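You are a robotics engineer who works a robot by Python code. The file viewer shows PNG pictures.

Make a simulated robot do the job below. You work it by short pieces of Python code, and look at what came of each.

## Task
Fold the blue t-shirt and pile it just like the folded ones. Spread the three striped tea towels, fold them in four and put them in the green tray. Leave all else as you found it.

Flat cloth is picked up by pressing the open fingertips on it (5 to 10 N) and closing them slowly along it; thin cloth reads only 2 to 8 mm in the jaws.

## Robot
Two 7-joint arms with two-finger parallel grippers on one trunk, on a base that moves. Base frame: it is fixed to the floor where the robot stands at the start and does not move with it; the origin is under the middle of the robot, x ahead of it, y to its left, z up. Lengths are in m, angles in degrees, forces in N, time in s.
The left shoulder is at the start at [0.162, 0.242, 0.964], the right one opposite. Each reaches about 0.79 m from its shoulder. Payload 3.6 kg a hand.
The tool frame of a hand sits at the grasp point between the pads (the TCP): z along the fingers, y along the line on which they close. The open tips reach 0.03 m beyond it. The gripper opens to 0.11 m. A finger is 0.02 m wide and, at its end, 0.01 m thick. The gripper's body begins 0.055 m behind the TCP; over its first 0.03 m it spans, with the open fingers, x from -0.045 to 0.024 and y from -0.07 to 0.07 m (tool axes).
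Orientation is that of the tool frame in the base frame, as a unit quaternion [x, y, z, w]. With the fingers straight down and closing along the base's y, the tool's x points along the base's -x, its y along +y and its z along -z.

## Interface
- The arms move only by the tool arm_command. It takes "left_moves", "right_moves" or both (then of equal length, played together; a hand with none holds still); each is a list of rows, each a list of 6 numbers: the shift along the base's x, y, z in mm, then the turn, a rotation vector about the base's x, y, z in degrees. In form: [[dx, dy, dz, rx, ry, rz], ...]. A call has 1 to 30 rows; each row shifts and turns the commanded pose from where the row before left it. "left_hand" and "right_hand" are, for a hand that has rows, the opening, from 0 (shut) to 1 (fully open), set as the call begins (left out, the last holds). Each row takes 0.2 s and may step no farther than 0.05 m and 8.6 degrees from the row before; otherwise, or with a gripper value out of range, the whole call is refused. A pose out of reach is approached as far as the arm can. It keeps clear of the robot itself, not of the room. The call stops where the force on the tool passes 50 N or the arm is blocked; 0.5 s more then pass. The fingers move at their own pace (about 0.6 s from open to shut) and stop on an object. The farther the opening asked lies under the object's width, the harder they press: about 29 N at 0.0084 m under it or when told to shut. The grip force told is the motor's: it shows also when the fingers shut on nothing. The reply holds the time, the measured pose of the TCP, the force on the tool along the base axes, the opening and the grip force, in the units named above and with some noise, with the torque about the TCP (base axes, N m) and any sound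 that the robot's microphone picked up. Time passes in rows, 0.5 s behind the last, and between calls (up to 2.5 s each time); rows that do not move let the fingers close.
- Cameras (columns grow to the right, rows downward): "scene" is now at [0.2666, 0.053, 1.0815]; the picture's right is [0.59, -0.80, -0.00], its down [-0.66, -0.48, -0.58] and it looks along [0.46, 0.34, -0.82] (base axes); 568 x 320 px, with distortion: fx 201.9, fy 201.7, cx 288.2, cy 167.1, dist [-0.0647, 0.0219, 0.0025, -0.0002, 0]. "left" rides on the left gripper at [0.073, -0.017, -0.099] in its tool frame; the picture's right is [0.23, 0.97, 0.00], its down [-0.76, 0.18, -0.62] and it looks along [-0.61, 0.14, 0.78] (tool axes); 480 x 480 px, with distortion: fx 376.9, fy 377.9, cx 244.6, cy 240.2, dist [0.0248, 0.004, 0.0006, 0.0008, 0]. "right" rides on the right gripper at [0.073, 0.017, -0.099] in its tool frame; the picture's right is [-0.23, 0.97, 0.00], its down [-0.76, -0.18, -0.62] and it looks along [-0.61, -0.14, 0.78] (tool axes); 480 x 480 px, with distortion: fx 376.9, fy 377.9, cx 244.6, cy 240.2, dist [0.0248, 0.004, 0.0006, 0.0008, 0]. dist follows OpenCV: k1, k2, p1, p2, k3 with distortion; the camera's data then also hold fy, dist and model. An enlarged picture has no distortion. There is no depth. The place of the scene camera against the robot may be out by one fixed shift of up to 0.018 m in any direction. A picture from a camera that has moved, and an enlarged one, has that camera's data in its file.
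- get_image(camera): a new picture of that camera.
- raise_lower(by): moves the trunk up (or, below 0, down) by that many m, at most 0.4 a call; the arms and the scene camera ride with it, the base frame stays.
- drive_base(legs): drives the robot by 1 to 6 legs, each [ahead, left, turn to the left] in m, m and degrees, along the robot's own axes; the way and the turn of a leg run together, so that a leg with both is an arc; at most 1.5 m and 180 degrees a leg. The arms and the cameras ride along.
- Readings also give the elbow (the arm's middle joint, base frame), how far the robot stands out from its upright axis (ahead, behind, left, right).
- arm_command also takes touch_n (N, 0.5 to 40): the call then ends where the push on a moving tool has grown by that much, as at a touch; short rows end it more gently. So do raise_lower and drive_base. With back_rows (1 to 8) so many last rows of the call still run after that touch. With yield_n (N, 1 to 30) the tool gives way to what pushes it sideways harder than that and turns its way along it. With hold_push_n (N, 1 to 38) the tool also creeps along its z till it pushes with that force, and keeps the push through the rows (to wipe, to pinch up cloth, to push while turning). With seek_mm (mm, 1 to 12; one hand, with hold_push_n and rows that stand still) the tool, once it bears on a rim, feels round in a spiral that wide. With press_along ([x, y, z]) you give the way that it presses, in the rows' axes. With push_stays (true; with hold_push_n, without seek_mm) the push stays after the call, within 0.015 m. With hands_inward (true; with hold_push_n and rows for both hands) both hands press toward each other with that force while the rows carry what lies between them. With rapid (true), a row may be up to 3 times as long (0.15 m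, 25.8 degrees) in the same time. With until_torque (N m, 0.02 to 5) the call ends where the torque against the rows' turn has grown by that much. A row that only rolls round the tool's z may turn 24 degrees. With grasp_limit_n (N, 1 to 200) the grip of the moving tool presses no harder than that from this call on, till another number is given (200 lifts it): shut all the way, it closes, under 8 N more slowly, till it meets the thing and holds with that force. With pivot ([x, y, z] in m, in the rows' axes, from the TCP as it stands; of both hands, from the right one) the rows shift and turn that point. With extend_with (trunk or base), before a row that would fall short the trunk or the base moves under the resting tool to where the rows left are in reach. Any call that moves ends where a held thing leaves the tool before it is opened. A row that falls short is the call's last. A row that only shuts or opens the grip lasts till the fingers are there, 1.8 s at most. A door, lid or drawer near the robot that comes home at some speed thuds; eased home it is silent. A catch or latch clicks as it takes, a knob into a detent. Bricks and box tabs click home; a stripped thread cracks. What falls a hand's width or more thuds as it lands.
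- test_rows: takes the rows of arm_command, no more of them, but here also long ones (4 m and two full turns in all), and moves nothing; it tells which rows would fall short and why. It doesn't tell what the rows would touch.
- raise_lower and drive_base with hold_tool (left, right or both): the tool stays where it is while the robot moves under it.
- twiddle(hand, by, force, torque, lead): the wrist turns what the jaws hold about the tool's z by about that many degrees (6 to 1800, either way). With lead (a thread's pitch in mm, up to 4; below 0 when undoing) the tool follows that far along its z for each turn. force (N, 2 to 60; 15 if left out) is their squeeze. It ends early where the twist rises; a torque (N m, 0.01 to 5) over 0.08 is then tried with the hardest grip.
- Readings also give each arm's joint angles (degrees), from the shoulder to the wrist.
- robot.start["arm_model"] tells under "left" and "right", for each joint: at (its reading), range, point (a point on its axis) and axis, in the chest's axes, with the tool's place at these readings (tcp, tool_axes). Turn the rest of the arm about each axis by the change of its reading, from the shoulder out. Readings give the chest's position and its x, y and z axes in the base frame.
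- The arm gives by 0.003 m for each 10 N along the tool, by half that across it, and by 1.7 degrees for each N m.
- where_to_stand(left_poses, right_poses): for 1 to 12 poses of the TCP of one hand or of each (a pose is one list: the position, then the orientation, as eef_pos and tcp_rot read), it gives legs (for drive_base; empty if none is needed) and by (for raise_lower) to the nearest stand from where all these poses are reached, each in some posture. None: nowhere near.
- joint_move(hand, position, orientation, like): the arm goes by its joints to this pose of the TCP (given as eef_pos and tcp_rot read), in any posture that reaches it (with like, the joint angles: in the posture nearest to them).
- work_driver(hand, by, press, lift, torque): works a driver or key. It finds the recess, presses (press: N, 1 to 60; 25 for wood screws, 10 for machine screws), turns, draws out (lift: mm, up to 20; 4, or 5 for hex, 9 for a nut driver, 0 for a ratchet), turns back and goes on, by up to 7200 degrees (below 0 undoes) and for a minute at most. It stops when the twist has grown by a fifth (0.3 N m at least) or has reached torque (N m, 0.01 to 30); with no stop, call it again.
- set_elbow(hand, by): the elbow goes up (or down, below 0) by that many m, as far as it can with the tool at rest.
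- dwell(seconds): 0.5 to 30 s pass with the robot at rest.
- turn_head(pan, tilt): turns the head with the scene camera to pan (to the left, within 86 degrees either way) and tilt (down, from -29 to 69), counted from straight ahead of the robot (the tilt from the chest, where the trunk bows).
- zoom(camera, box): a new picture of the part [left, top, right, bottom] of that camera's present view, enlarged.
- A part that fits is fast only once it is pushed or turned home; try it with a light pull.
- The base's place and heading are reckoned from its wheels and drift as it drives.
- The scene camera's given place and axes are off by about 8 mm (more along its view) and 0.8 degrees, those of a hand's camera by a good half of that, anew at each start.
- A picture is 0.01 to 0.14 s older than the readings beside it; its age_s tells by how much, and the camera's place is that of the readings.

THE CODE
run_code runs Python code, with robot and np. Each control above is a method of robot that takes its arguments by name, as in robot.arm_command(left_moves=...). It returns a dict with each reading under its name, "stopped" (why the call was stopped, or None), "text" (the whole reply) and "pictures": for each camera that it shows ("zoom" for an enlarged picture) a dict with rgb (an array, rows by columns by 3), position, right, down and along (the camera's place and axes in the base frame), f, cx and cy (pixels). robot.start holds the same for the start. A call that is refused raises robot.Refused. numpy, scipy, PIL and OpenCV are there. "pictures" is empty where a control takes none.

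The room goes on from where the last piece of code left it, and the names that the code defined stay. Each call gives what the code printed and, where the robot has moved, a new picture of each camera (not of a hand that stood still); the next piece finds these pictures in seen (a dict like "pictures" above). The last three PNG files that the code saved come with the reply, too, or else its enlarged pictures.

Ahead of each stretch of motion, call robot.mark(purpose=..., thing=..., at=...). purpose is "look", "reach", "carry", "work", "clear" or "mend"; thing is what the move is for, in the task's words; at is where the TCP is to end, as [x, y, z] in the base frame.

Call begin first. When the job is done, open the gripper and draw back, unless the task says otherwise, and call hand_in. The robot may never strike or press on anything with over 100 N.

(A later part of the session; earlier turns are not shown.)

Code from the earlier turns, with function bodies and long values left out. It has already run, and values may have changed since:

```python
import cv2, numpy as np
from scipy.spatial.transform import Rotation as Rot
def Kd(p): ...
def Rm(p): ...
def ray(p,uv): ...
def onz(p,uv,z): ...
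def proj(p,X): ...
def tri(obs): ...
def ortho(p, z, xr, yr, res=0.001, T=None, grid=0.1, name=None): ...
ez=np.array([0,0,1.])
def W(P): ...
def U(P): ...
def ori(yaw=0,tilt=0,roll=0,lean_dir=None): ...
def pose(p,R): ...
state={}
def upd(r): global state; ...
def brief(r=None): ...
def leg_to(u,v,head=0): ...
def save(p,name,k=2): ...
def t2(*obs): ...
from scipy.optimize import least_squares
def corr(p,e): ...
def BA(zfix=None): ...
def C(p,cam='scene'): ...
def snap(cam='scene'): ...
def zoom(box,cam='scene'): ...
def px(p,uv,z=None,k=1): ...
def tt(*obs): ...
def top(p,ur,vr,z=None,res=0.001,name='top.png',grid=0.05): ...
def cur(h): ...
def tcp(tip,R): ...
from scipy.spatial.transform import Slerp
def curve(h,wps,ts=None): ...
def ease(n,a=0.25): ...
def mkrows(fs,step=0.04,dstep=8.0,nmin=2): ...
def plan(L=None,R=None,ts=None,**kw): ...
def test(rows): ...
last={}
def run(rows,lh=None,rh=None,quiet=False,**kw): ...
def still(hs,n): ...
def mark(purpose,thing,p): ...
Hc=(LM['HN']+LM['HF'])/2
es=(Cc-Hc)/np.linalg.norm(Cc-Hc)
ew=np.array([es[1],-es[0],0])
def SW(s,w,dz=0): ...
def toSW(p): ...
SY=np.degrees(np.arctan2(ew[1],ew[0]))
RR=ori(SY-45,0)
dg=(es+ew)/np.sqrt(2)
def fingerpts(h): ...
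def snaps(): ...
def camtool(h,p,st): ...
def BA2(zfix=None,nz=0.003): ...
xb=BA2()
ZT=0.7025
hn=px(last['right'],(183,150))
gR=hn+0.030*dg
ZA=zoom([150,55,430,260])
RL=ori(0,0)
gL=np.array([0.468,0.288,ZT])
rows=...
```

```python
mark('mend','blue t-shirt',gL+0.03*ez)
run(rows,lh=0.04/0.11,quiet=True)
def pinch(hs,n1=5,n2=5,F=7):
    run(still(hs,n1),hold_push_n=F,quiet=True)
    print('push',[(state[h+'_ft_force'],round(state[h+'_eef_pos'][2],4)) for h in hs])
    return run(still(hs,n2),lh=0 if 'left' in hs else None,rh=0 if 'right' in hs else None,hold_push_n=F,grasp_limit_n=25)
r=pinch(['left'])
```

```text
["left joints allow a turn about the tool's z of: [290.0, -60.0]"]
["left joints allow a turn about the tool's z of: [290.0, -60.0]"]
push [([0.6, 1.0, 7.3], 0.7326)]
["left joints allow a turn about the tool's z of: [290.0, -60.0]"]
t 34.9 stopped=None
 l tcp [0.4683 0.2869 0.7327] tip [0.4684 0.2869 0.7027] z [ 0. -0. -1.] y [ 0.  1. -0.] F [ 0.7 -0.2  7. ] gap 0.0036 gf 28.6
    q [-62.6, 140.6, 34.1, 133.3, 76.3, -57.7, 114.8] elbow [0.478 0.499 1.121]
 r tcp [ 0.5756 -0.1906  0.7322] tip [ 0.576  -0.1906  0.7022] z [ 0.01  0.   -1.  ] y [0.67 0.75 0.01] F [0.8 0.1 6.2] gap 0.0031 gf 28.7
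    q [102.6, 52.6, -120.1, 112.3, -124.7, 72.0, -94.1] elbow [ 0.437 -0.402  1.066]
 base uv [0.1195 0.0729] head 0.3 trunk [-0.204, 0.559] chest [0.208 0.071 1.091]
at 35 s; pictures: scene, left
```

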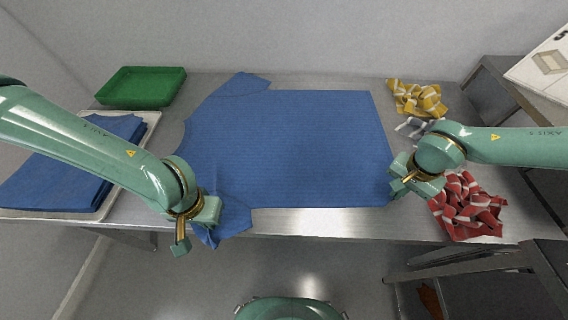

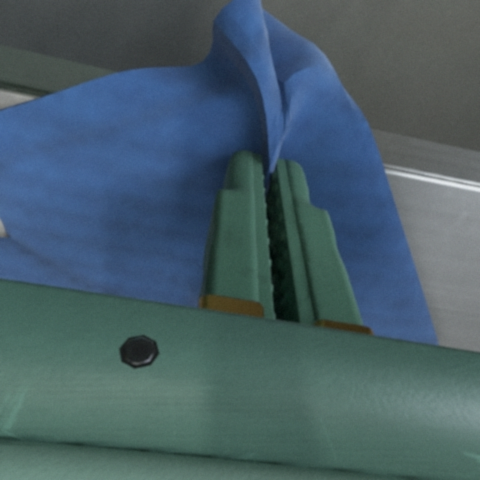

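```python
ZA=zoom([150,55,430,260]);_=top(ZA,(0.38,1.2),(-0.3,0.6),name='top.png');save(ZA,'za.png')
```

```text
at 35 s; pictures: top.png, za.png
```

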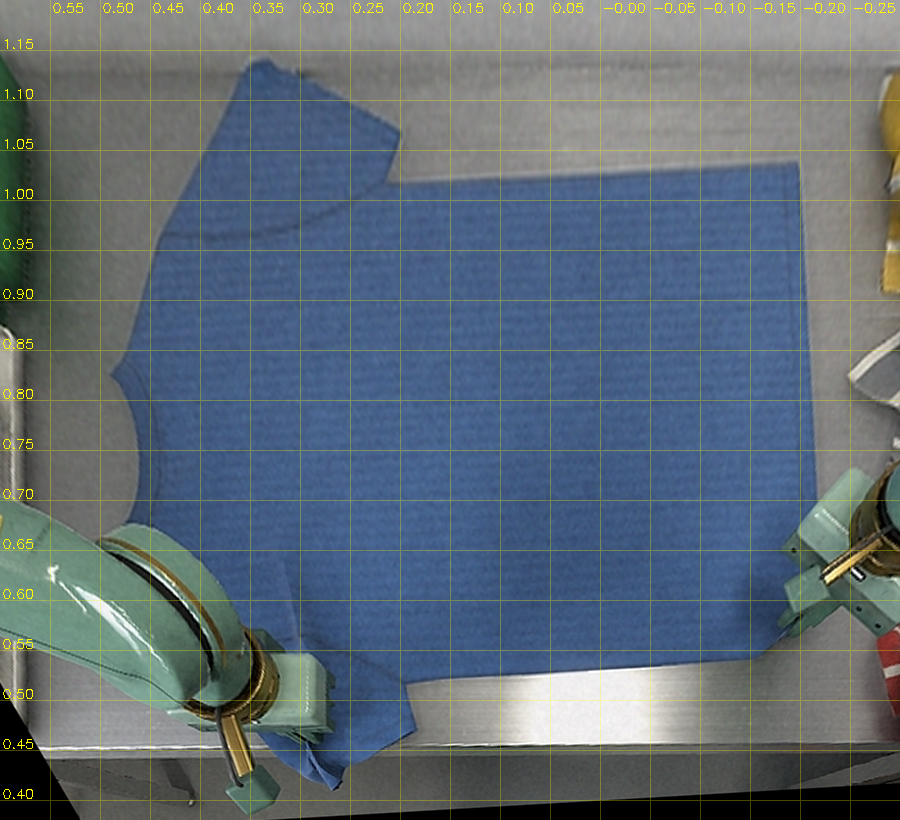

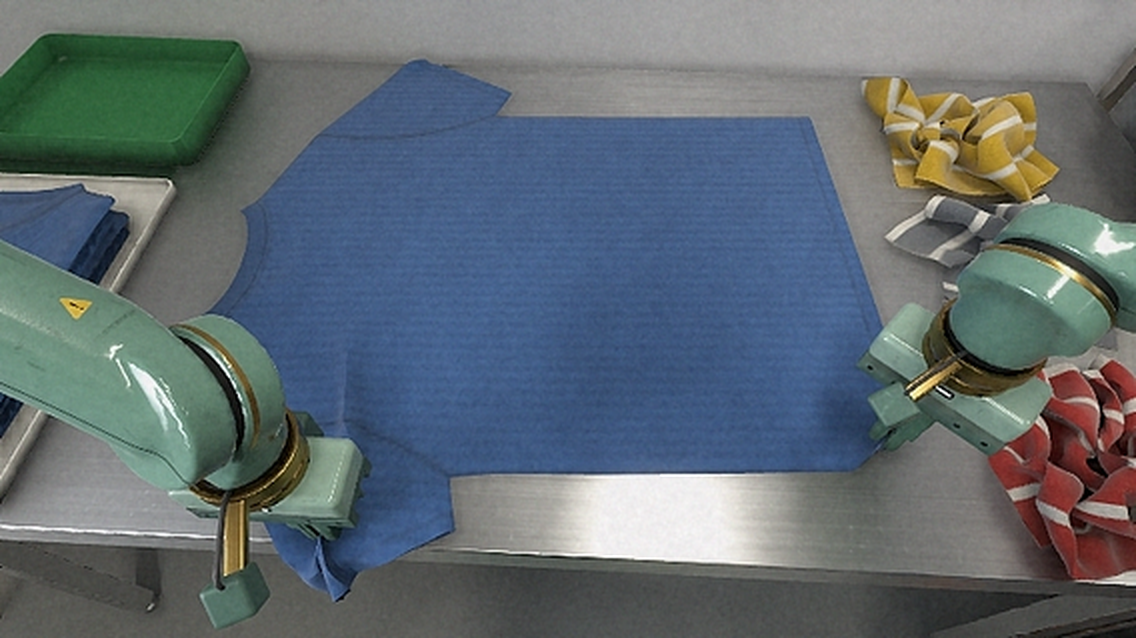

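```python
def setframe(HF,AF):
    global Hc,es,ew,SY
    HF=np.array([*HF,ZT]);AF=np.array([*AF,ZT])
    es=(AF-HF)/np.linalg.norm(AF-HF);ew=np.array([es[1],-es[0],0]);Hc=HF-0.248*ew;SY=np.degrees(np.arctan2(ew[1],ew[0]))
setframe((1.039,-0.198),(1.017,0.214));print(SY,toSW([0.517,0.193,ZT]),toSW([0.826,0.488,ZT]))
def tip(h):
    p,R=cur(h);return p+0.03*U(R.apply([0,0,1]))
def arc(h,end,H,R1=None,p=0.85):
    a=tip(h);_,Ra=cur(h);end=np.array(end,float);sl=Slerp([0,1],Rot.concatenate([Ra,R1 if R1 is not None else Ra]))
    def f(t):
        ph=np.pi*t;x=(1-np.cos(ph))/2;x=p*x+(1-p)*t
        R=sl(float(np.clip(x,0,1)));return tcp(a+(end-a)*x+H*np.sin(ph)*ez,R),R
    return f
sL,wL=toSW(tip('left'));sR,wR=toSW(tip('right'));print(sL,wL,sR,wR)
rows=plan(L=arc('left',SW(sL,-0.018,0.022),0.095,ori(SY,-8)),R=arc('right',SW(sR,-0.072,0.016),0.045,ori(SY-105,0)),step=0.025)
t=test(rows)
if 'short' not in t:
    mark('work','blue t-shirt',SW(sL,-0.018,0.05))
    run(rows)
    ZA=zoom([150,55,430,260]);_=top(ZA,(0.38,1.2),(-0.3,0.6),name='top.png');save(ZA,'za.png')
```

```text
3.0565804481494414 [ 0.4183 -0.2524] [0.6964 0.0719]
0.5146012203217081 -0.29597014585267917 0.03211891363385836 -0.21392345941458
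21 rows: left hand would fall short: row 15, 16, 17, 18, 19, 20 (row 15: joint 1, 2 at its end (1 is at the shoulder); short by 0.016 m and 0.0 degrees; another posture of the arm reaches the last pose; with extend_with the robot looks for a place from which the rows are in reach)
at 35 s; pictures: scene
```

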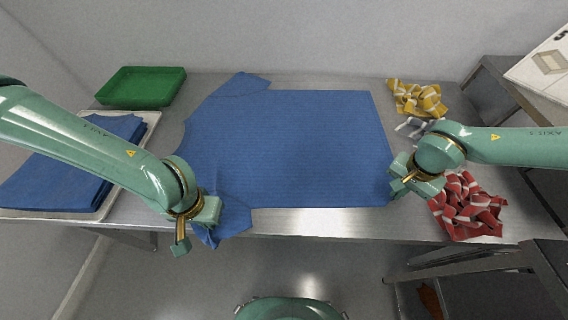

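```python
for wend in (-0.20,-0.16,-0.12,-0.09):
    for tl in (0,-15):
        rows=plan(L=arc('left',SW(sL,wend,0.02),0.07,ori(SY,tl)),step=0.025);print(wend,tl,end=' ');test(rows)
for tl in (0,25):
  R=ori(0,tl)
  q=robot.where_to_stand(left_poses=[pose(tcp((1.10,0.33,ZT),ori(0,30)),ori(0,30))],right_poses=[pose(tcp((1.02,-0.18,ZT),R),R)]);print(q['text'])
```

```text
-0.2 0 11 rows: every row is in reach
-0.2 -15 11 rows: every row is in reach
-0.16 0 12 rows: every row is in reach
-0.16 -15 12 rows: left hand would fall short: row 12 (row 12: joint 1, 2 at its end (1 is at the shoulder); short by 0.005 m and 0.0 degrees; another posture of the arm reaches the last pose; with extend_with the robot looks for a place from which the rows are in reach)
-0.12 0 14 rows: every row is in reach
-0.12 -15 14 rows: left hand would fall short: row 12, 13, 14 (row 12: joint 1, 2 at its end (1 is at the shoulder); short by 0.017 m and 1.0 degrees; another posture of the arm reaches the last pose; with extend_with the robot looks for a place from which the rows are in reach)
-0.09 0 16 rows: left hand would fall short: row 15 (row 15: joint 1, 2 at its end (1 is at the shoulder); short by 0.004 m and 0.0 degrees; another posture of the arm reaches the last pose; with extend_with the robot looks for a place from which the rows are in reach)
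-0.09 -15 16 rows: left hand would fall short: row 12, 13, 14, 15 (row 12: joint 1, 2 at its end (1 is at the shoulder); short by 0.008 m and 1.0 degrees; another posture of the arm reaches the last pose; with extend_with the robot looks for a place from which the rows are in reach)
legs: None
by: None
legs: None
by: None
at 35 s; pictures: scene
```

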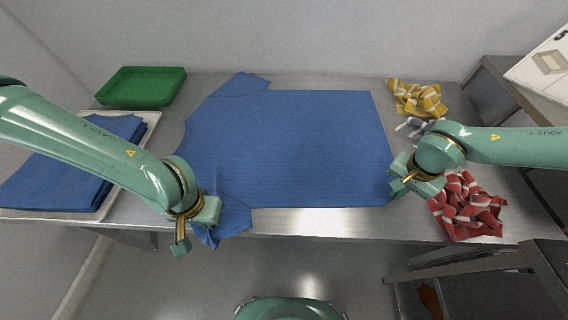

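```python
for tl in (0,20,35):
  for uu in (0.92,0.96,1.0,1.04,1.08):
    R=ori(0,tl)
    q=robot.where_to_stand(left_poses=[pose(tcp((uu,0.33,ZT),R),R)],right_poses=[pose(tcp((uu-0.08,-0.18,ZT),R),R)]);print(tl,uu,q['legs'],q['by'])
```

```text
0 0.92 [[0.15, 0.0, 0.0], [0.0, 0.0, -15.0]] -0.1
0 0.96 [[0.15, 0.0, 0.0]] -0.1
0 1.0 [[0.15, 0.0, 0.0], [0.0, 0.0, -15.0]] -0.1
0 1.04 None None
0 1.08 None None
20 0.92 [[0.15, 0.0, 0.0]] -0.1
20 0.96 [[0.15, 0.0, 0.0]] -0.1
20 1.0 [[0.15, 0.0, 0.0], [0.0, 0.0, -15.0]] -0.1
20 1.04 [[0.15, 0.0, 0.0]] -0.1
20 1.08 None None
35 0.92 [] -0.2
35 0.96 [[0.15, 0.0, 0.0]] -0.1
35 1.0 [[0.15, 0.0, 0.0]] -0.1
35 1.04 [[0.15, 0.0, 0.0], [0.0, 0.0, -15.0]] -0.1
35 1.08 [[0.15, 0.0, 0.0]] -0.1
at 35 s; pictures: scene
```

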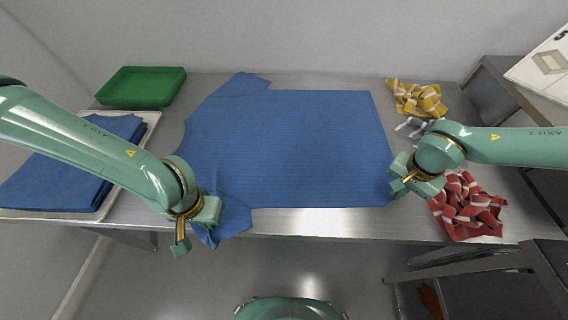

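```python
pl,Rl=cur('left');pr,Rr=cur('right')
mark('work','blue t-shirt',pl+np.array([-0.10,0,0.015]))
run(plan(L=[(pl+0.015*ez,Rl)],R=[(pr+0.012*ez,Rr)],step=0.01),quiet=True)
r=upd(robot.drive_base(legs=[[-0.10,0,0]]));brief()
ZA=zoom([150,35,430,240]);_=top(ZA,(0.3,1.15),(-0.3,0.6),name='top.png');save(ZA,'za.png')
```

```text
["left joints allow a turn about the tool's z of: [290.0, -60.0]", "right joints allow a turn about the tool's z of: [300.0, -80.0]"]
t 37.3 stopped=None
 l tcp [0.3715 0.2874 0.7451] tip [0.3715 0.2873 0.7151] z [-0. -0. -1.] y [ 0.  1. -0.] F [ 0.2 -0.4 -0.1] gap 0.0036 gf 29.3
    q [-59.7, 140.2, 33.7, 134.8, 78.7, -57.8, 113.9] elbow [0.376 0.5   1.132]
 r tcp [ 0.4776 -0.1913  0.7416] tip [ 0.4777 -0.1912  0.7116] z [ 0.  0. -1.] y [0.67 0.75 0.  ] F [ 0.1  0.5 -0.2] gap 0.0031 gf 28.5
    q [103.9, 53.2, -120.0, 113.3, -123.8, 73.4, -95.0] elbow [ 0.338 -0.405  1.071]
 base uv [0.0206 0.0746] head 0.1 trunk [-0.205, 0.559] chest [0.112 0.071 1.091]
at 37 s; pictures: scene, right, left, top.png, za.png
```

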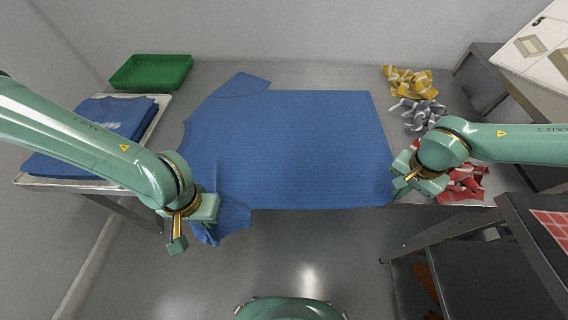

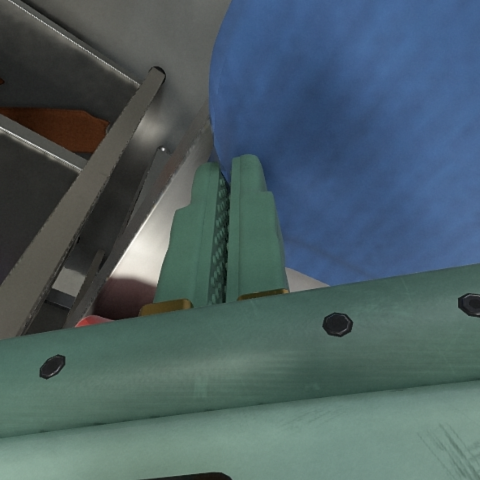

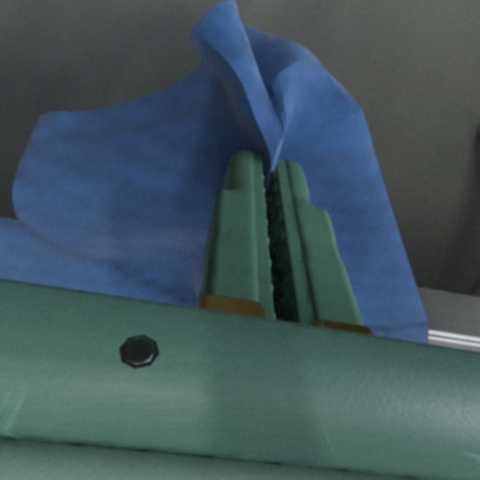

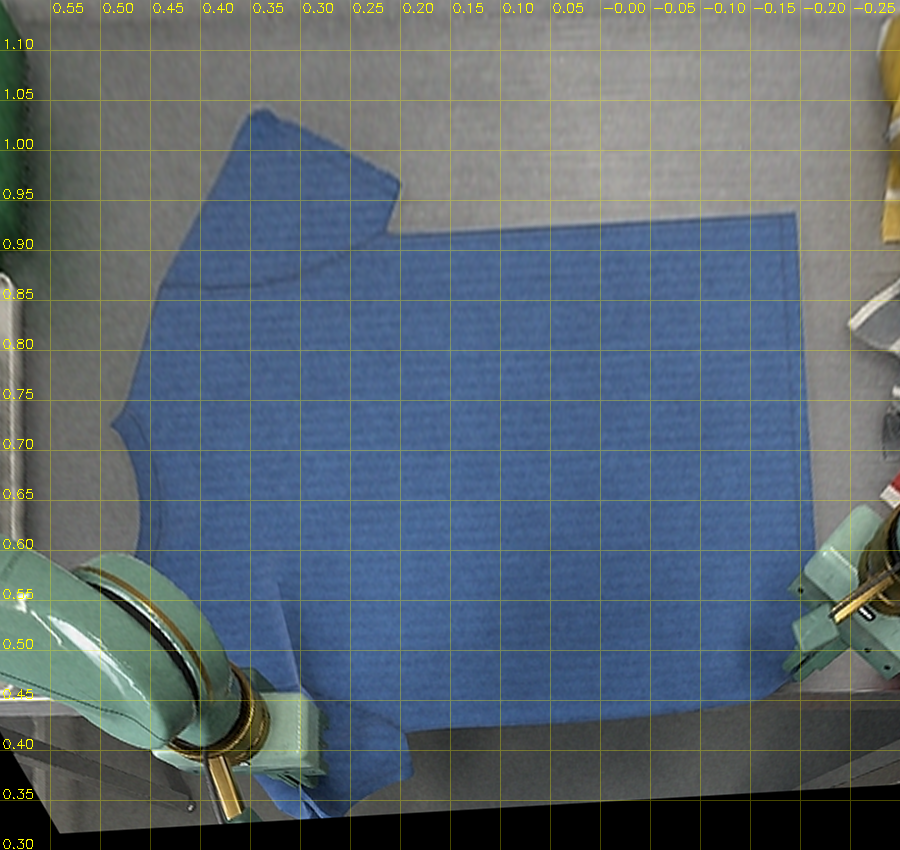

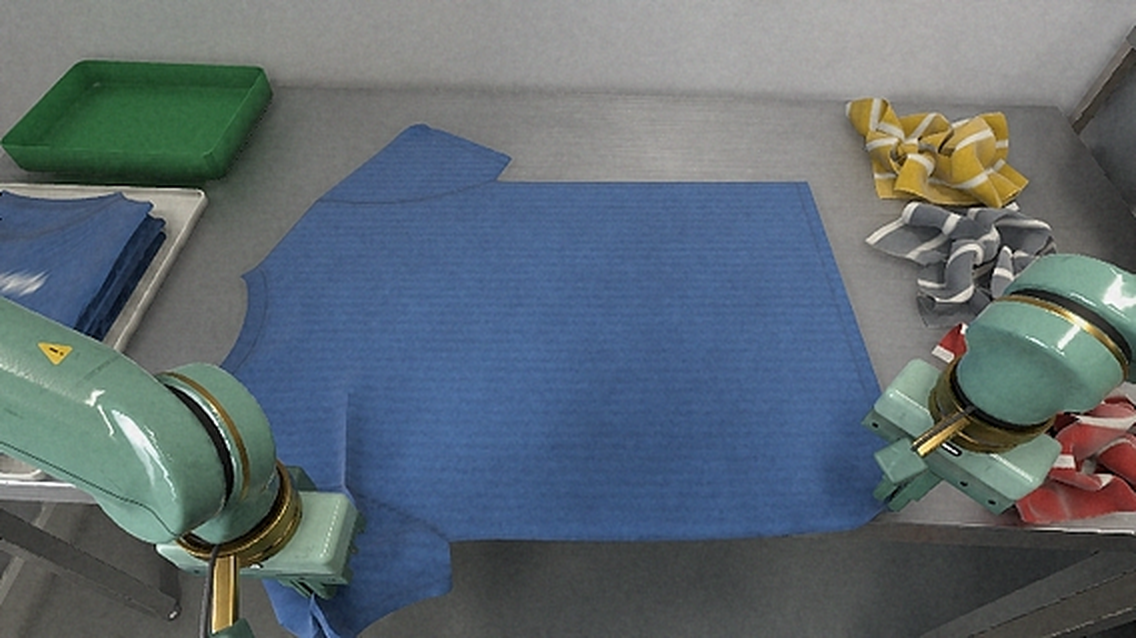

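```python
setframe((0.937,-0.195),(0.916,0.214));print(SY)
sL,wL=toSW(tip('left'));sR,wR=toSW(tip('right'));print(sL,wL,sR,wR)
sL=0.516;sR=0.032
Ra=ori(SY,0);Rb=ori(SY-70,0)
rows=plan(L=[(tcp(SW(sL,-0.280,0.05),Ra),Ra),(tcp(SW(sL,-0.235,0.085),Ra),Ra)],R=[(tcp(SW(sR,-0.203,0.030),Rb),ori(SY-58,0)),(tcp(SW(sR,-0.19,0.044),Rb),Rb)],step=0.025)
t=test(rows)
if 'short' not in t:
    mark('work','blue t-shirt',SW(sL,-0.018,0.05))
    run(rows,quiet=True)
    r=upd(robot.drive_base(legs=[[0.11,0,0]]));brief()
    Rb=ori(SY-100,0)
    rows=plan(L=[(tcp(SW(sL,-0.06,0.07),Ra),Ra),(tcp(SW(sL,-0.018,0.024),Ra),Ra)],R=[(tcp(SW(sR,-0.076,0.035),Rb),ori(SY-88,0)),(tcp(SW(sR,-0.072,0.016),Rb),Rb)],step=0.025)
    t=test(rows)
    if 'short' not in t: run(rows)
    ZA=zoom([140,60,440,280]);_=top(ZA,(0.38,1.15),(-0.3,0.6),name='top.png');save(ZA,'za.png')
```

```text
2.9392560000032684
0.5106376951859402 -0.29207359429199586 0.027354690440028098 -0.21053466926692688
5 rows: every row is in reach
["left joints allow a turn about the tool's z of: [270.0, -80.0]", "right joints allow a turn about the tool's z of: [280.0, -100.0]"]
t 41.8 stopped=None
 l tcp [0.5353 0.2956 0.8182] tip [0.5353 0.2958 0.7882] z [-0.  0. -1.] y [-0.05  1.    0.  ] F [-0.1 -0.4 -0.1] gap 0.0036 gf 29.6
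    q [-45.3, 138.8, 35.4, 129.7, 103.6, -59.3, 96.8] elbow [0.461 0.506 1.192]
 r tcp [ 0.6053 -0.186   0.7762] tip [ 0.6053 -0.186   0.7462] z [ 0.  0. -1.] y [0.92 0.39 0.  ] F [-0.2  0.7  0. ] gap 0.0031 gf 28.8
    q [105.1, 52.7, -114.4, 111.5, -121.4, 80.3, -75.2] elbow [ 0.448 -0.402  1.079]
 base uv [0.1305 0.0708] head 0.0 trunk [-0.206, 0.557] chest [0.219 0.072 1.093]
7 rows: every row is in reach
["left joints allow a turn about the tool's z of: [250.0, -90.0]", "right joints allow a turn about the tool's z of: [250.0, -130.0]"]
t 44.5 stopped=None
 l tcp [0.6459 0.306  0.7566] tip [0.6458 0.306  0.7266] z [-0.  0. -1.] y [-0.05  1.    0.  ] F [-0.3 -0.7  0.1] gap 0.0036 gf 28.9
    q [-61.0, 145.9, 40.7, 99.7, 112.9, -56.5, 74.7] elbow [0.503 0.473 1.136]
 r tcp [ 0.6158 -0.1788  0.7485] tip [ 0.6157 -0.1789  0.7185] z [-0. -0. -1.] y [ 0.99 -0.12 -0.  ] F [0.1 0.5 0.2] gap 0.0031 gf 29.0
    q [97.9, 50.0, -110.0, 106.5, -124.5, 80.3, -46.0] elbow [ 0.458 -0.392  1.054]
 base uv [0.1303 0.0709] head 0.0 trunk [-0.206, 0.557] chest [0.219 0.071 1.093]
at 45 s; pictures: scene, right, left, top.png, za.png
```

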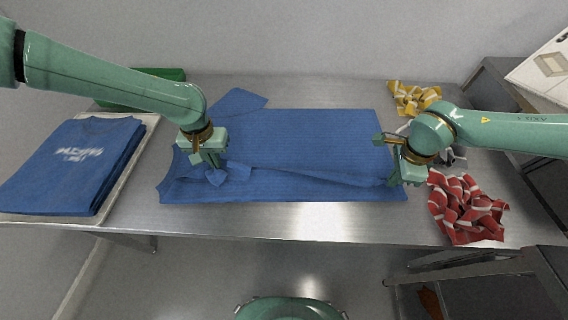

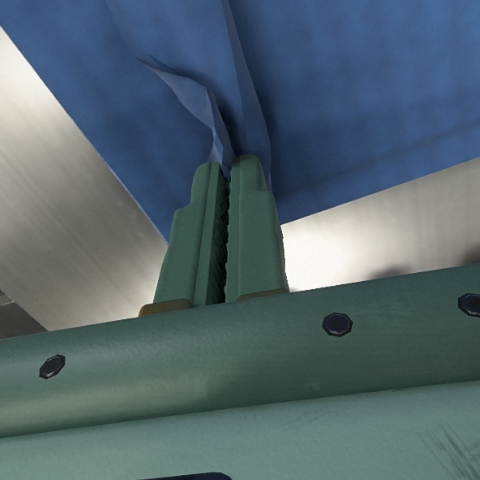

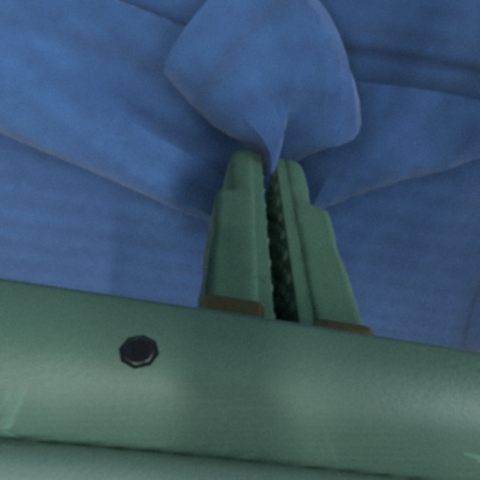

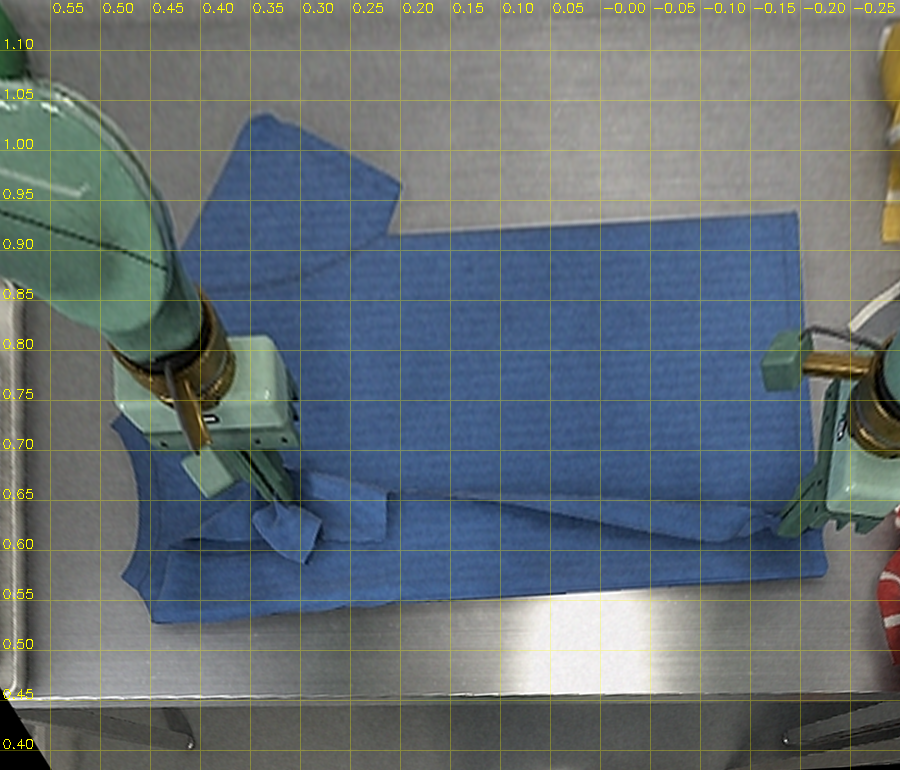

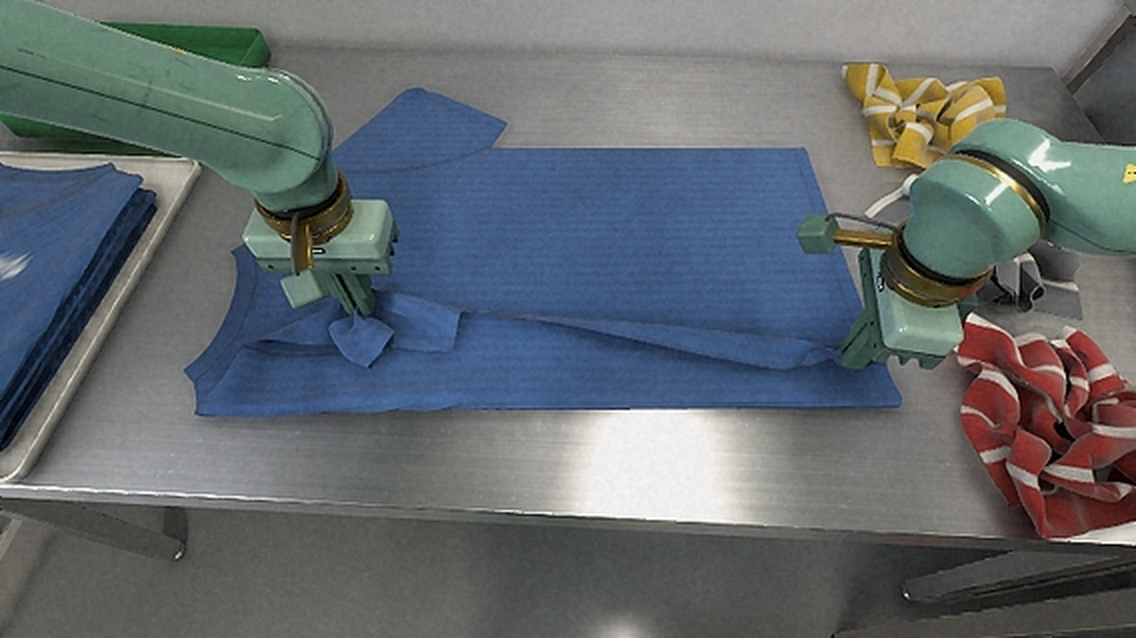

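```python
brief()
mark('clear','blue t-shirt',cur('left')[0])
run(still(['left','right'],2),lh=0.4,rh=0.3,quiet=True)
ZA=zoom([140,60,440,280]);save(ZA,'za.png')
```

```text
t 44.5 stopped=None
 l tcp [0.6459 0.306  0.7566] tip [0.6458 0.306  0.7266] z [-0.  0. -1.] y [-0.05  1.    0.  ] F [-0.3 -0.7  0.1] gap 0.0036 gf 28.9
    q [-61.0, 145.9, 40.7, 99.7, 112.9, -56.5, 74.7] elbow [0.503 0.473 1.136]
 r tcp [ 0.6158 -0.1788  0.7485] tip [ 0.6157 -0.1789  0.7185] z [-0. -0. -1.] y [ 0.99 -0.12 -0.  ] F [0.1 0.5 0.2] gap 0.0031 gf 29.0
    q [97.9, 50.0, -110.0, 106.5, -124.5, 80.3, -46.0] elbow [ 0.458 -0.392  1.054]
 base uv [0.1303 0.0709] head 0.0 trunk [-0.206, 0.557] chest [0.219 0.071 1.093]
["left joints allow a turn about the tool's z of: [250.0, -90.0]", "right joints allow a turn about the tool's z of: [250.0, -130.0]"]
at 45 s; pictures: scene, right, left, za.png
```

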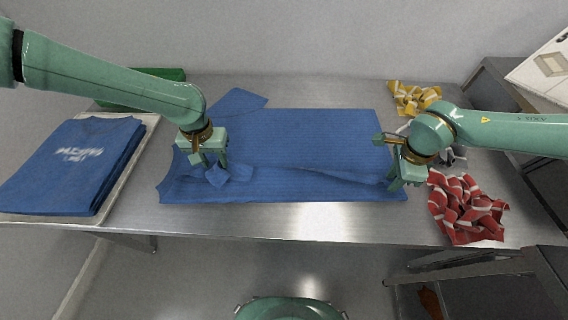

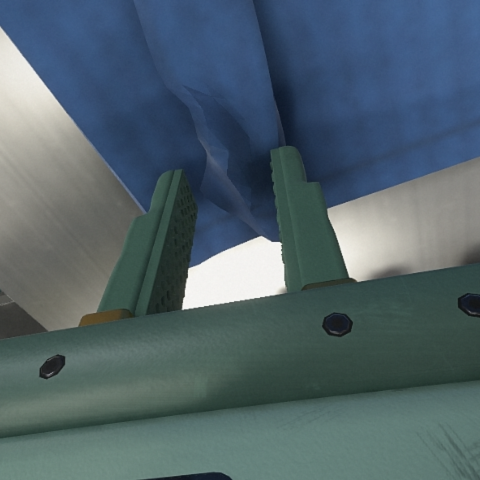

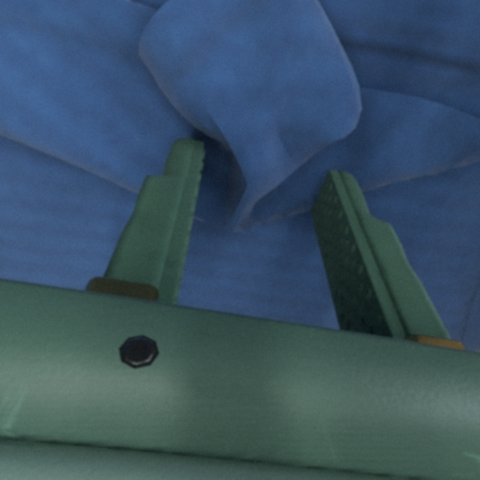

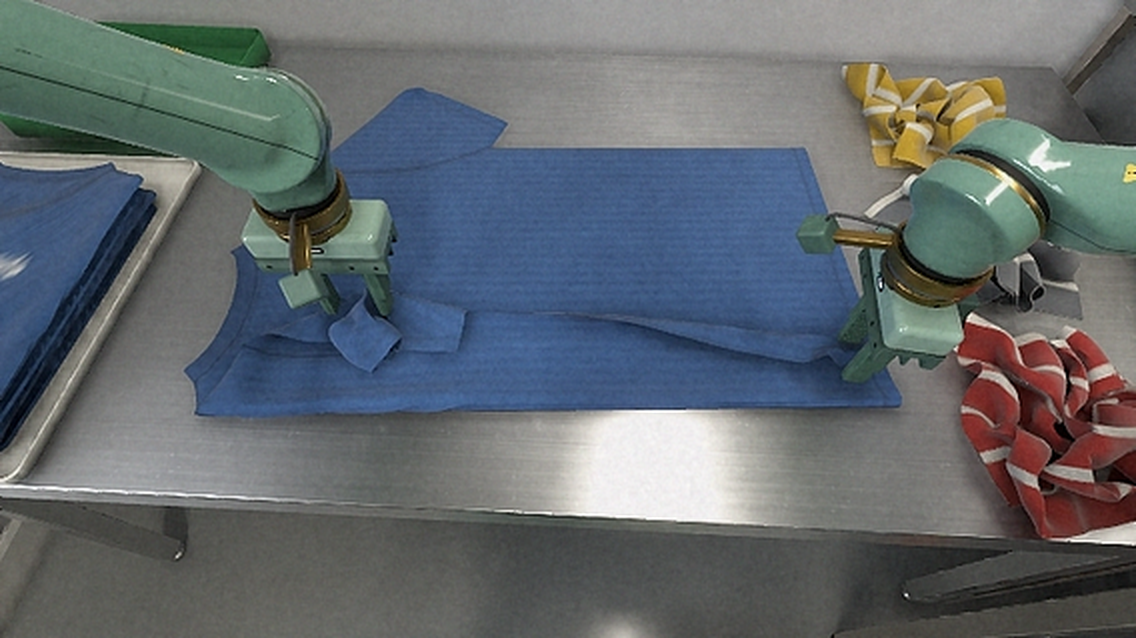

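```python
pr,Rr=cur('right')
mark('work','blue t-shirt',SW(0.028,0.02,0.07))
run(plan(R=[(SW(0.026,-0.066,0.040),Rr),(SW(0.022,-0.005,0.040),Rr),(SW(0.022,0.03,0.085),Rr)],step=0.015))
snaps()
ZB=zoom([180,140,270,200]);save(ZB,'zb.png')
ZA=zoom([140,60,440,280]);save(ZA,'za.png')
print(tt((last['left'],(139,46),1),(ZA,(400,343),2)),tt((last['left'],(361,120),1),(ZA,(329,335),2)),tt((last['left'],(238,230),1),(ZA,(362,297),2)))
```

```text
["right joints allow a turn about the tool's z of: [260.0, -110.0]"]
t 48.3 stopped=None
 l tcp [0.646  0.3068 0.7564] tip [0.6459 0.3068 0.7264] z [-0.  0. -1.] y [-0.05  1.    0.  ] F [-0.1  0.   0.1] gap 0.0437 gf 0.0
    q [-61.0, 145.8, 40.7, 99.6, 112.9, -56.5, 74.6] elbow [0.503 0.473 1.136]
 r tcp [ 0.7184 -0.1846  0.7877] tip [ 0.7183 -0.1845  0.7577] z [-0.  0. -1.] y [ 0.99 -0.12 -0.  ] F [-0.2 -0.  -0.3] gap 0.0330 gf 0.0
    q [101.7, 39.5, -106.7, 81.5, -113.6, 85.1, -65.3] elbow [ 0.496 -0.347  1.069]
 base uv [0.1303 0.0709] head 0.0 trunk [-0.206, 0.557] chest [0.219 0.071 1.093]
(array([0.6108, 0.261 , 0.7204]), array([0.0048, 0.0048])) (array([0.6226, 0.3439, 0.7008]), array([0.002, 0.002])) (array([0.6374, 0.2966, 0.7623]), array([0.0056, 0.0056]))
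at 48 s; pictures: scene, right, zb.png, za.png
```

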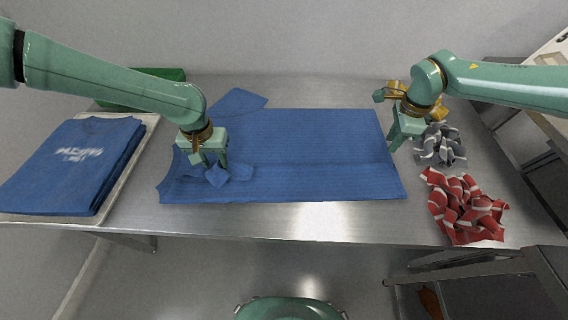

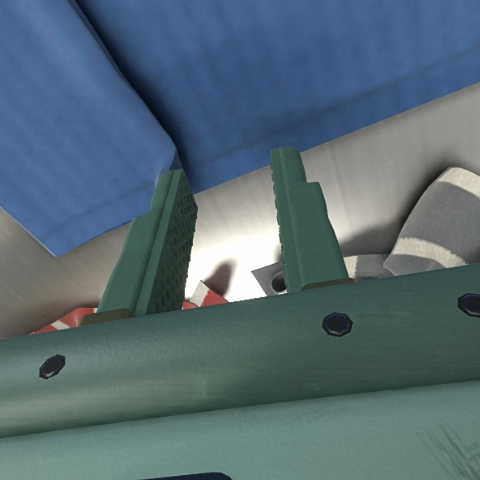

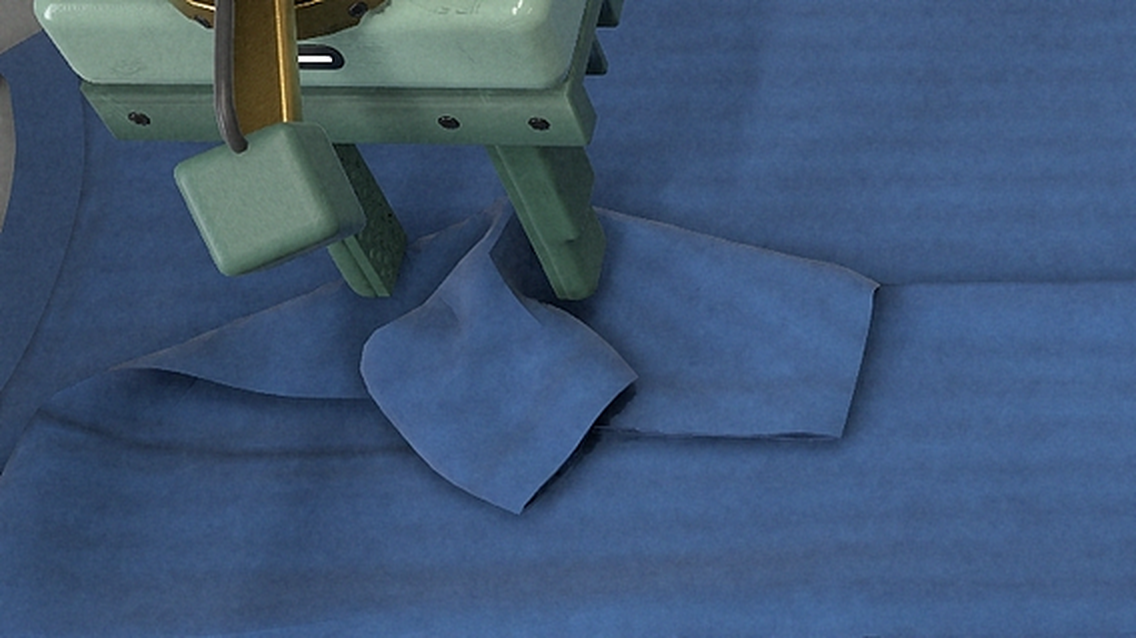

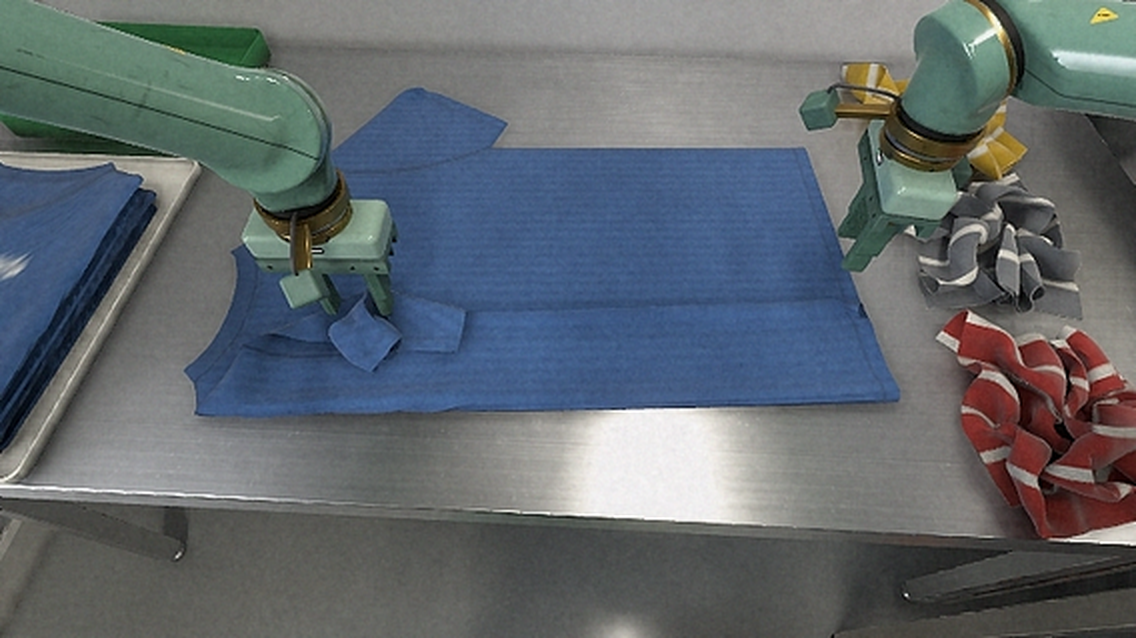

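```python
AM=robot.start['arm_model']
def fk(h,q,chest=None):
    m=AM[h];R=np.eye(3);t=np.zeros(3);pts=[]
    for i in range(7):
        p=R@np.array(m['point'][i])+t;a=R@np.array(m['axis'][i]);pts.append(p)
        Ri=Rot.from_rotvec(a/np.linalg.norm(a)*np.radians(q[i]-m['at'][i])).as_matrix()
        R=Ri@R;t=Ri@(t-p)+p
    P=R@np.array(m['tcp'])+t;Rt=R@np.array(m['tool_axes']).T
    cp,ca=chest if chest is not None else (np.array(state['chest position']),np.array(state['chest axes']).T)
    return U(cp+ca@P),Rot.from_matrix(ca@Rt),U(cp+np.array(pts)@ca.T)
def ik(h,p,R,q0,chest=None,w=1e-4):
    lo,hi=np.array(AM[h]['range']).T;q0=np.clip(np.array(q0,float),lo+1,hi-1)
    def f(q):
        P,Rq,_=fk(h,q,chest);return np.r_[P-p,(Rq*R.inv()).as_rotvec()*0.3,(q-q0)*w*0.05]
    s=least_squares(f,q0,bounds=(lo,hi));return s.x,np.linalg.norm(s.fun[:6])
for h in('left','right'): print(fk(h,state[h+'_joint angles'])[0],cur(h)[0])
for pa,pb in (((0.56,0.40,0.85),(0.56,0.32,0.83)),((0.50,0.50,0.88),(0.56,0.32,0.85))):
    qa,e=ik('left',np.array(pa),ori(0,0),state['left_joint angles']);print(qa.round(0),e)
    qb,e=ik('left',np.array(pb),ori(0,0),[105,50,-120,115,65,-75,70]);print(qb.round(0),e)
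    for t in np.linspace(0,1,7):
        P,R,pts=fk('left',qa+(qb-qa)*t);print('  ',P.round(3),U(R.apply([0,0,1])).round(2),pts[3].round(2))
```

```text
[0.646  0.3068 0.7572] [0.646  0.3068 0.7564]
[ 0.7178 -0.1844  0.7886] [ 0.7184 -0.1846  0.7877]
[-35. 119.  31. 123. 114. -73.  71.] 4.851183630983677e-07
[ 118.   56. -121.  125.  109.  -83.   91.] 4.1684715729534635e-07
   [0.56 0.4  0.85] [-0.  0. -1.] [0.38 0.58 1.17]
   [0.537 0.473 0.857] [ 0.04 -0.   -1.  ] [0.3  0.61 1.17]
   [0.517 0.478 0.836] [ 0.05 -0.12 -0.99] [0.26 0.62 1.12]
   [0.519 0.428 0.812] [ 0.04 -0.27 -0.96] [0.27 0.62 1.07]
   [0.533 0.359 0.805] [-0.   -0.33 -0.94] [0.32 0.61 1.04]
   [0.544 0.312 0.812] [-0.04 -0.25 -0.97] [0.38 0.59 1.06]
   [0.56 0.32 0.83] [ 0. -0. -1.] [0.43 0.56 1.12]
[  4. 129. -20. 127. 124. -52.  39.] 1.3759667572476822e-06
[ 122.   56. -121.  126.  113.  -84.   91.] 4.531968117878647e-07
   [0.5  0.5  0.88] [-0.  0. -1.] [0.3  0.56 1.27]
   [0.479 0.509 0.863] [ 0.05 -0.13 -0.99] [0.24 0.6  1.21]
   [0.479 0.474 0.834] [ 0.06 -0.29 -0.96] [0.23 0.62 1.15]
   [0.495 0.414 0.816] [ 0.02 -0.4  -0.92] [0.25 0.63 1.09]
   [0.516 0.354 0.815] [-0.04 -0.4  -0.92] [0.31 0.62 1.06]
   [0.535 0.318 0.827] [-0.07 -0.26 -0.96] [0.38 0.59 1.08]
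   [0.56 0.32 0.85] [ 0. -0. -1.] [0.43 0.56 1.13]
at 48 s; pictures: none, as the robot has not moved
```

```python
Ra=ori(SY,0)
pa=np.array((0.60,0.35,0.85));pb=np.array((0.565,0.285,0.82))
qa,e=ik('left',pa,Ra,state['left_joint angles']);qb,e=ik('left',pb,Ra,[105,50,-120,115,100,-75,80]);print(qa.round(0),qb.round(0))
zs=[fk('left',qa+(qb-qa)*t)[0] for t in np.linspace(0,1,11)];print(np.array(zs).round(3))
pl,_=cur('left')
rows=plan(L=[(pl+np.array([0,0,0.04]),Ra),(pa,Ra)]);t=test(rows)
if 'short' not in t and min(z[2] for z in zs)>0.78:
    mark('mend','blue t-shirt',pb)
    run(rows,lh=0.55,quiet=True)
    r=upd(robot.joint_move(hand='left',position=[float(x) for x in W(pb)],orientation=[float(x) for x in Ra.as_quat()],like=[float(x) for x in qb]));brief()
```

```text
[-42. 132.  36. 116. 119. -67.  76.] [ 116.   49. -120.  123.  108.  -81.   99.]
[[0.6   0.35  0.85 ]
 [0.593 0.439 0.873]
 [0.567 0.496 0.878]
 [0.542 0.518 0.862]
 [0.528 0.504 0.836]
 [0.528 0.462 0.811]
 [0.536 0.405 0.797]
 [0.545 0.346 0.795]
 [0.55  0.3   0.8  ]
 [0.555 0.277 0.808]
 [0.565 0.285 0.82 ]]
4 rows: every row is in reach
["left joints allow a turn about the tool's z of: [250.0, -110.0]"]
t 54.3 stopped=None
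 l tcp [0.5644 0.2855 0.8203] tip [0.5644 0.2854 0.7903] z [-0.   -0.01 -1.  ] y [-0.05  1.   -0.01] F [-0.1  0.   0. ] gap 0.0606 gf 0.0
    q [115.6, 49.4, -119.3, 123.5, 108.0, -81.1, 99.0] elbow [0.458 0.533 1.117]
 r tcp [ 0.718  -0.1847  0.7877] tip [ 0.7179 -0.1846  0.7577] z [-0.  0. -1.] y [ 0.99 -0.12 -0.  ] F [-0.1  0.1  0. ] gap 0.0330 gf 0.1
    q [101.9, 39.6, -106.9, 81.6, -113.5, 85.0, -65.3] elbow [ 0.496 -0.347  1.069]
 base uv [0.1303 0.0709] head 0.0 trunk [-0.206, 0.557] chest [0.219 0.071 1.092]
at 54 s; pictures: scene, left
```

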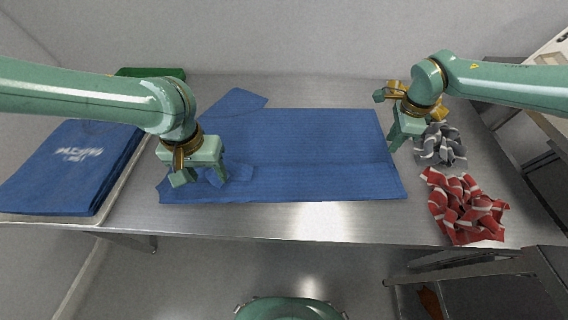

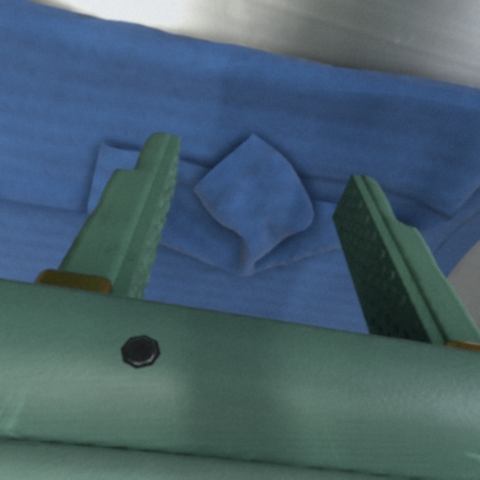

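```python
Lold=last['left'];snaps();Ln=last['left']
print('tip',tt((Ln,(253,132),1),(ZB,(521,513),2)))
print('wing r',tt((Ln,(193,187),1),(ZB,(637,377),2),(Lold,(139,46),1)))
print('wing l',tt((Ln,(313,215),1),(ZB,(362,360),2),(Lold,(361,120),1)))
print('apex',tt((Ln,(249,273),1),(ZB,(503,207),2),(Lold,(238,230),1)))
print('underarm',tt((Ln,(101,143),1),(ZB,(843,436),2)))
print('armpit',tt((Ln,(87,211),1),(ZB,(878,287),2)))
print('fold',[toSW(x) for x in px(Ln,[(30,10),(240,46),(470,88)],ZT+0.004)])
ZL=zoom([60,80,400,320],'left');save(ZL,'zl.png')
```

```text
tip (array([0.579 , 0.2879, 0.7077]), array([0.0004, 0.0004]))
wing r (array([0.6133, 0.2607, 0.7238]), array([0.0014, 0.0011, 0.0017]))
wing l (array([0.6197, 0.3391, 0.7122]), array([0.0004, 0.0014, 0.0017]))
apex (array([0.6588, 0.3049, 0.7358]), array([0.0032, 0.0024, 0.0043]))
underarm (array([0.6067, 0.2071, 0.7095]), array([0.0013, 0.0013]))
armpit (array([0.6487, 0.2031, 0.7186]), array([0.0014, 0.0014]))
fold [array([ 0.3864, -0.1171]), array([ 0.4843, -0.1247]), array([ 0.605 , -0.1311])]
at 54 s; pictures: zl.png
```

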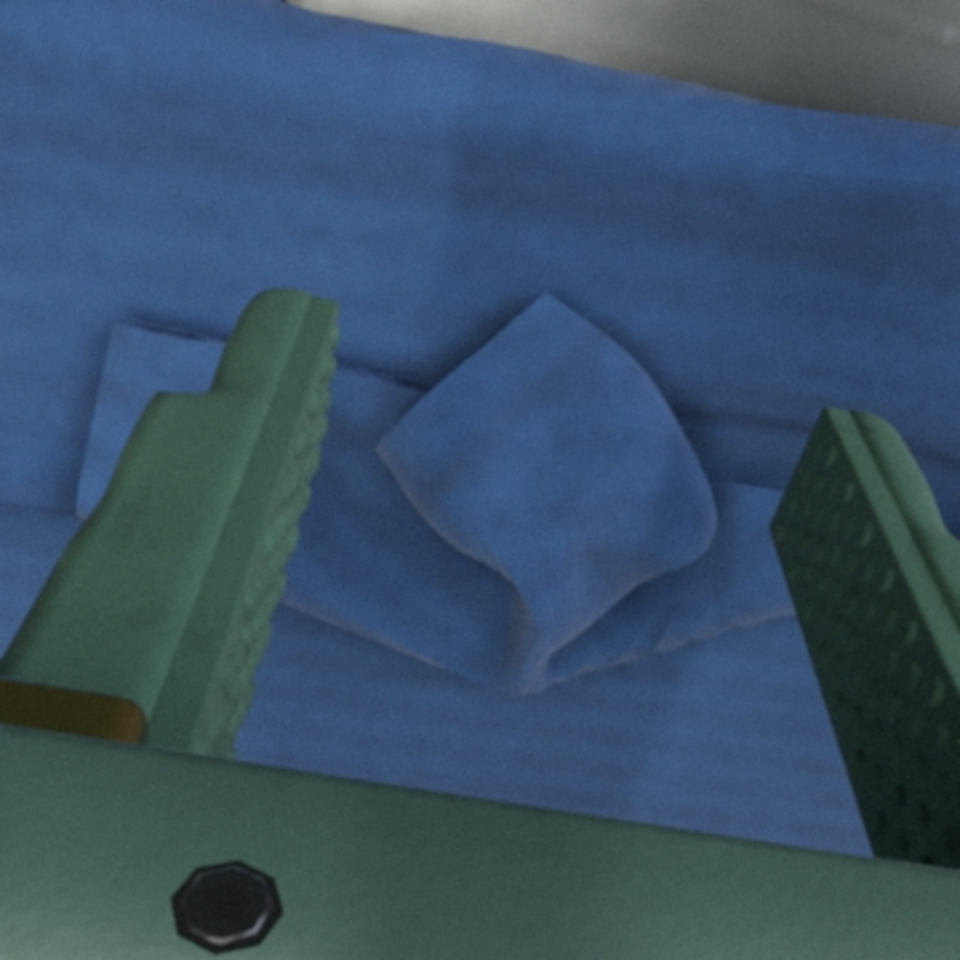

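```python
zt_=0.7088+0.03
mark('mend','blue t-shirt',(0.76,0.30,zt_))
run(plan(L=[((0.562,0.286,0.765),Ra),((0.565,0.287,zt_+0.002),Ra),((0.59,0.288,zt_),Ra),((0.66,0.292,zt_),Ra),((0.735,0.296,zt_+0.002),Ra),((0.765,0.30,zt_+0.02),Ra),((0.775,0.31,0.80),ori(SY-15,0))],step=0.018))
ZA=zoom([140,60,440,280]);_=top(ZA,(0.45,1.15),(-0.3,0.6),name='top.png');save(ZA,'za.png')
```

```text
["left joints allow a turn about the tool's z of: [220.0, -140.0]"]
t 60.3 stopped=None
 l tcp [0.7758 0.3101 0.8   ] tip [0.7758 0.3101 0.77  ] z [ 0.  0. -1.] y [0.21 0.98 0.  ] F [-0.1 -0.3  0. ] gap 0.0606 gf 0.2
    q [101.5, 28.0, -105.8, 61.4, 121.8, -87.9, 46.4] elbow [0.525 0.436 1.067]
 r tcp [ 0.7182 -0.1849  0.7873] tip [ 0.7181 -0.1847  0.7573] z [-0.  0. -1.] y [ 0.99 -0.12 -0.01] F [-0.   0.2  0. ] gap 0.0330 gf 0.1
    q [101.8, 39.5, -106.9, 81.5, -113.5, 85.0, -65.3] elbow [ 0.496 -0.347  1.069]
 base uv [0.1303 0.0709] head 0.0 trunk [-0.206, 0.557] chest [0.219 0.071 1.092]
at 60 s; pictures: scene, left, top.png, za.png
```

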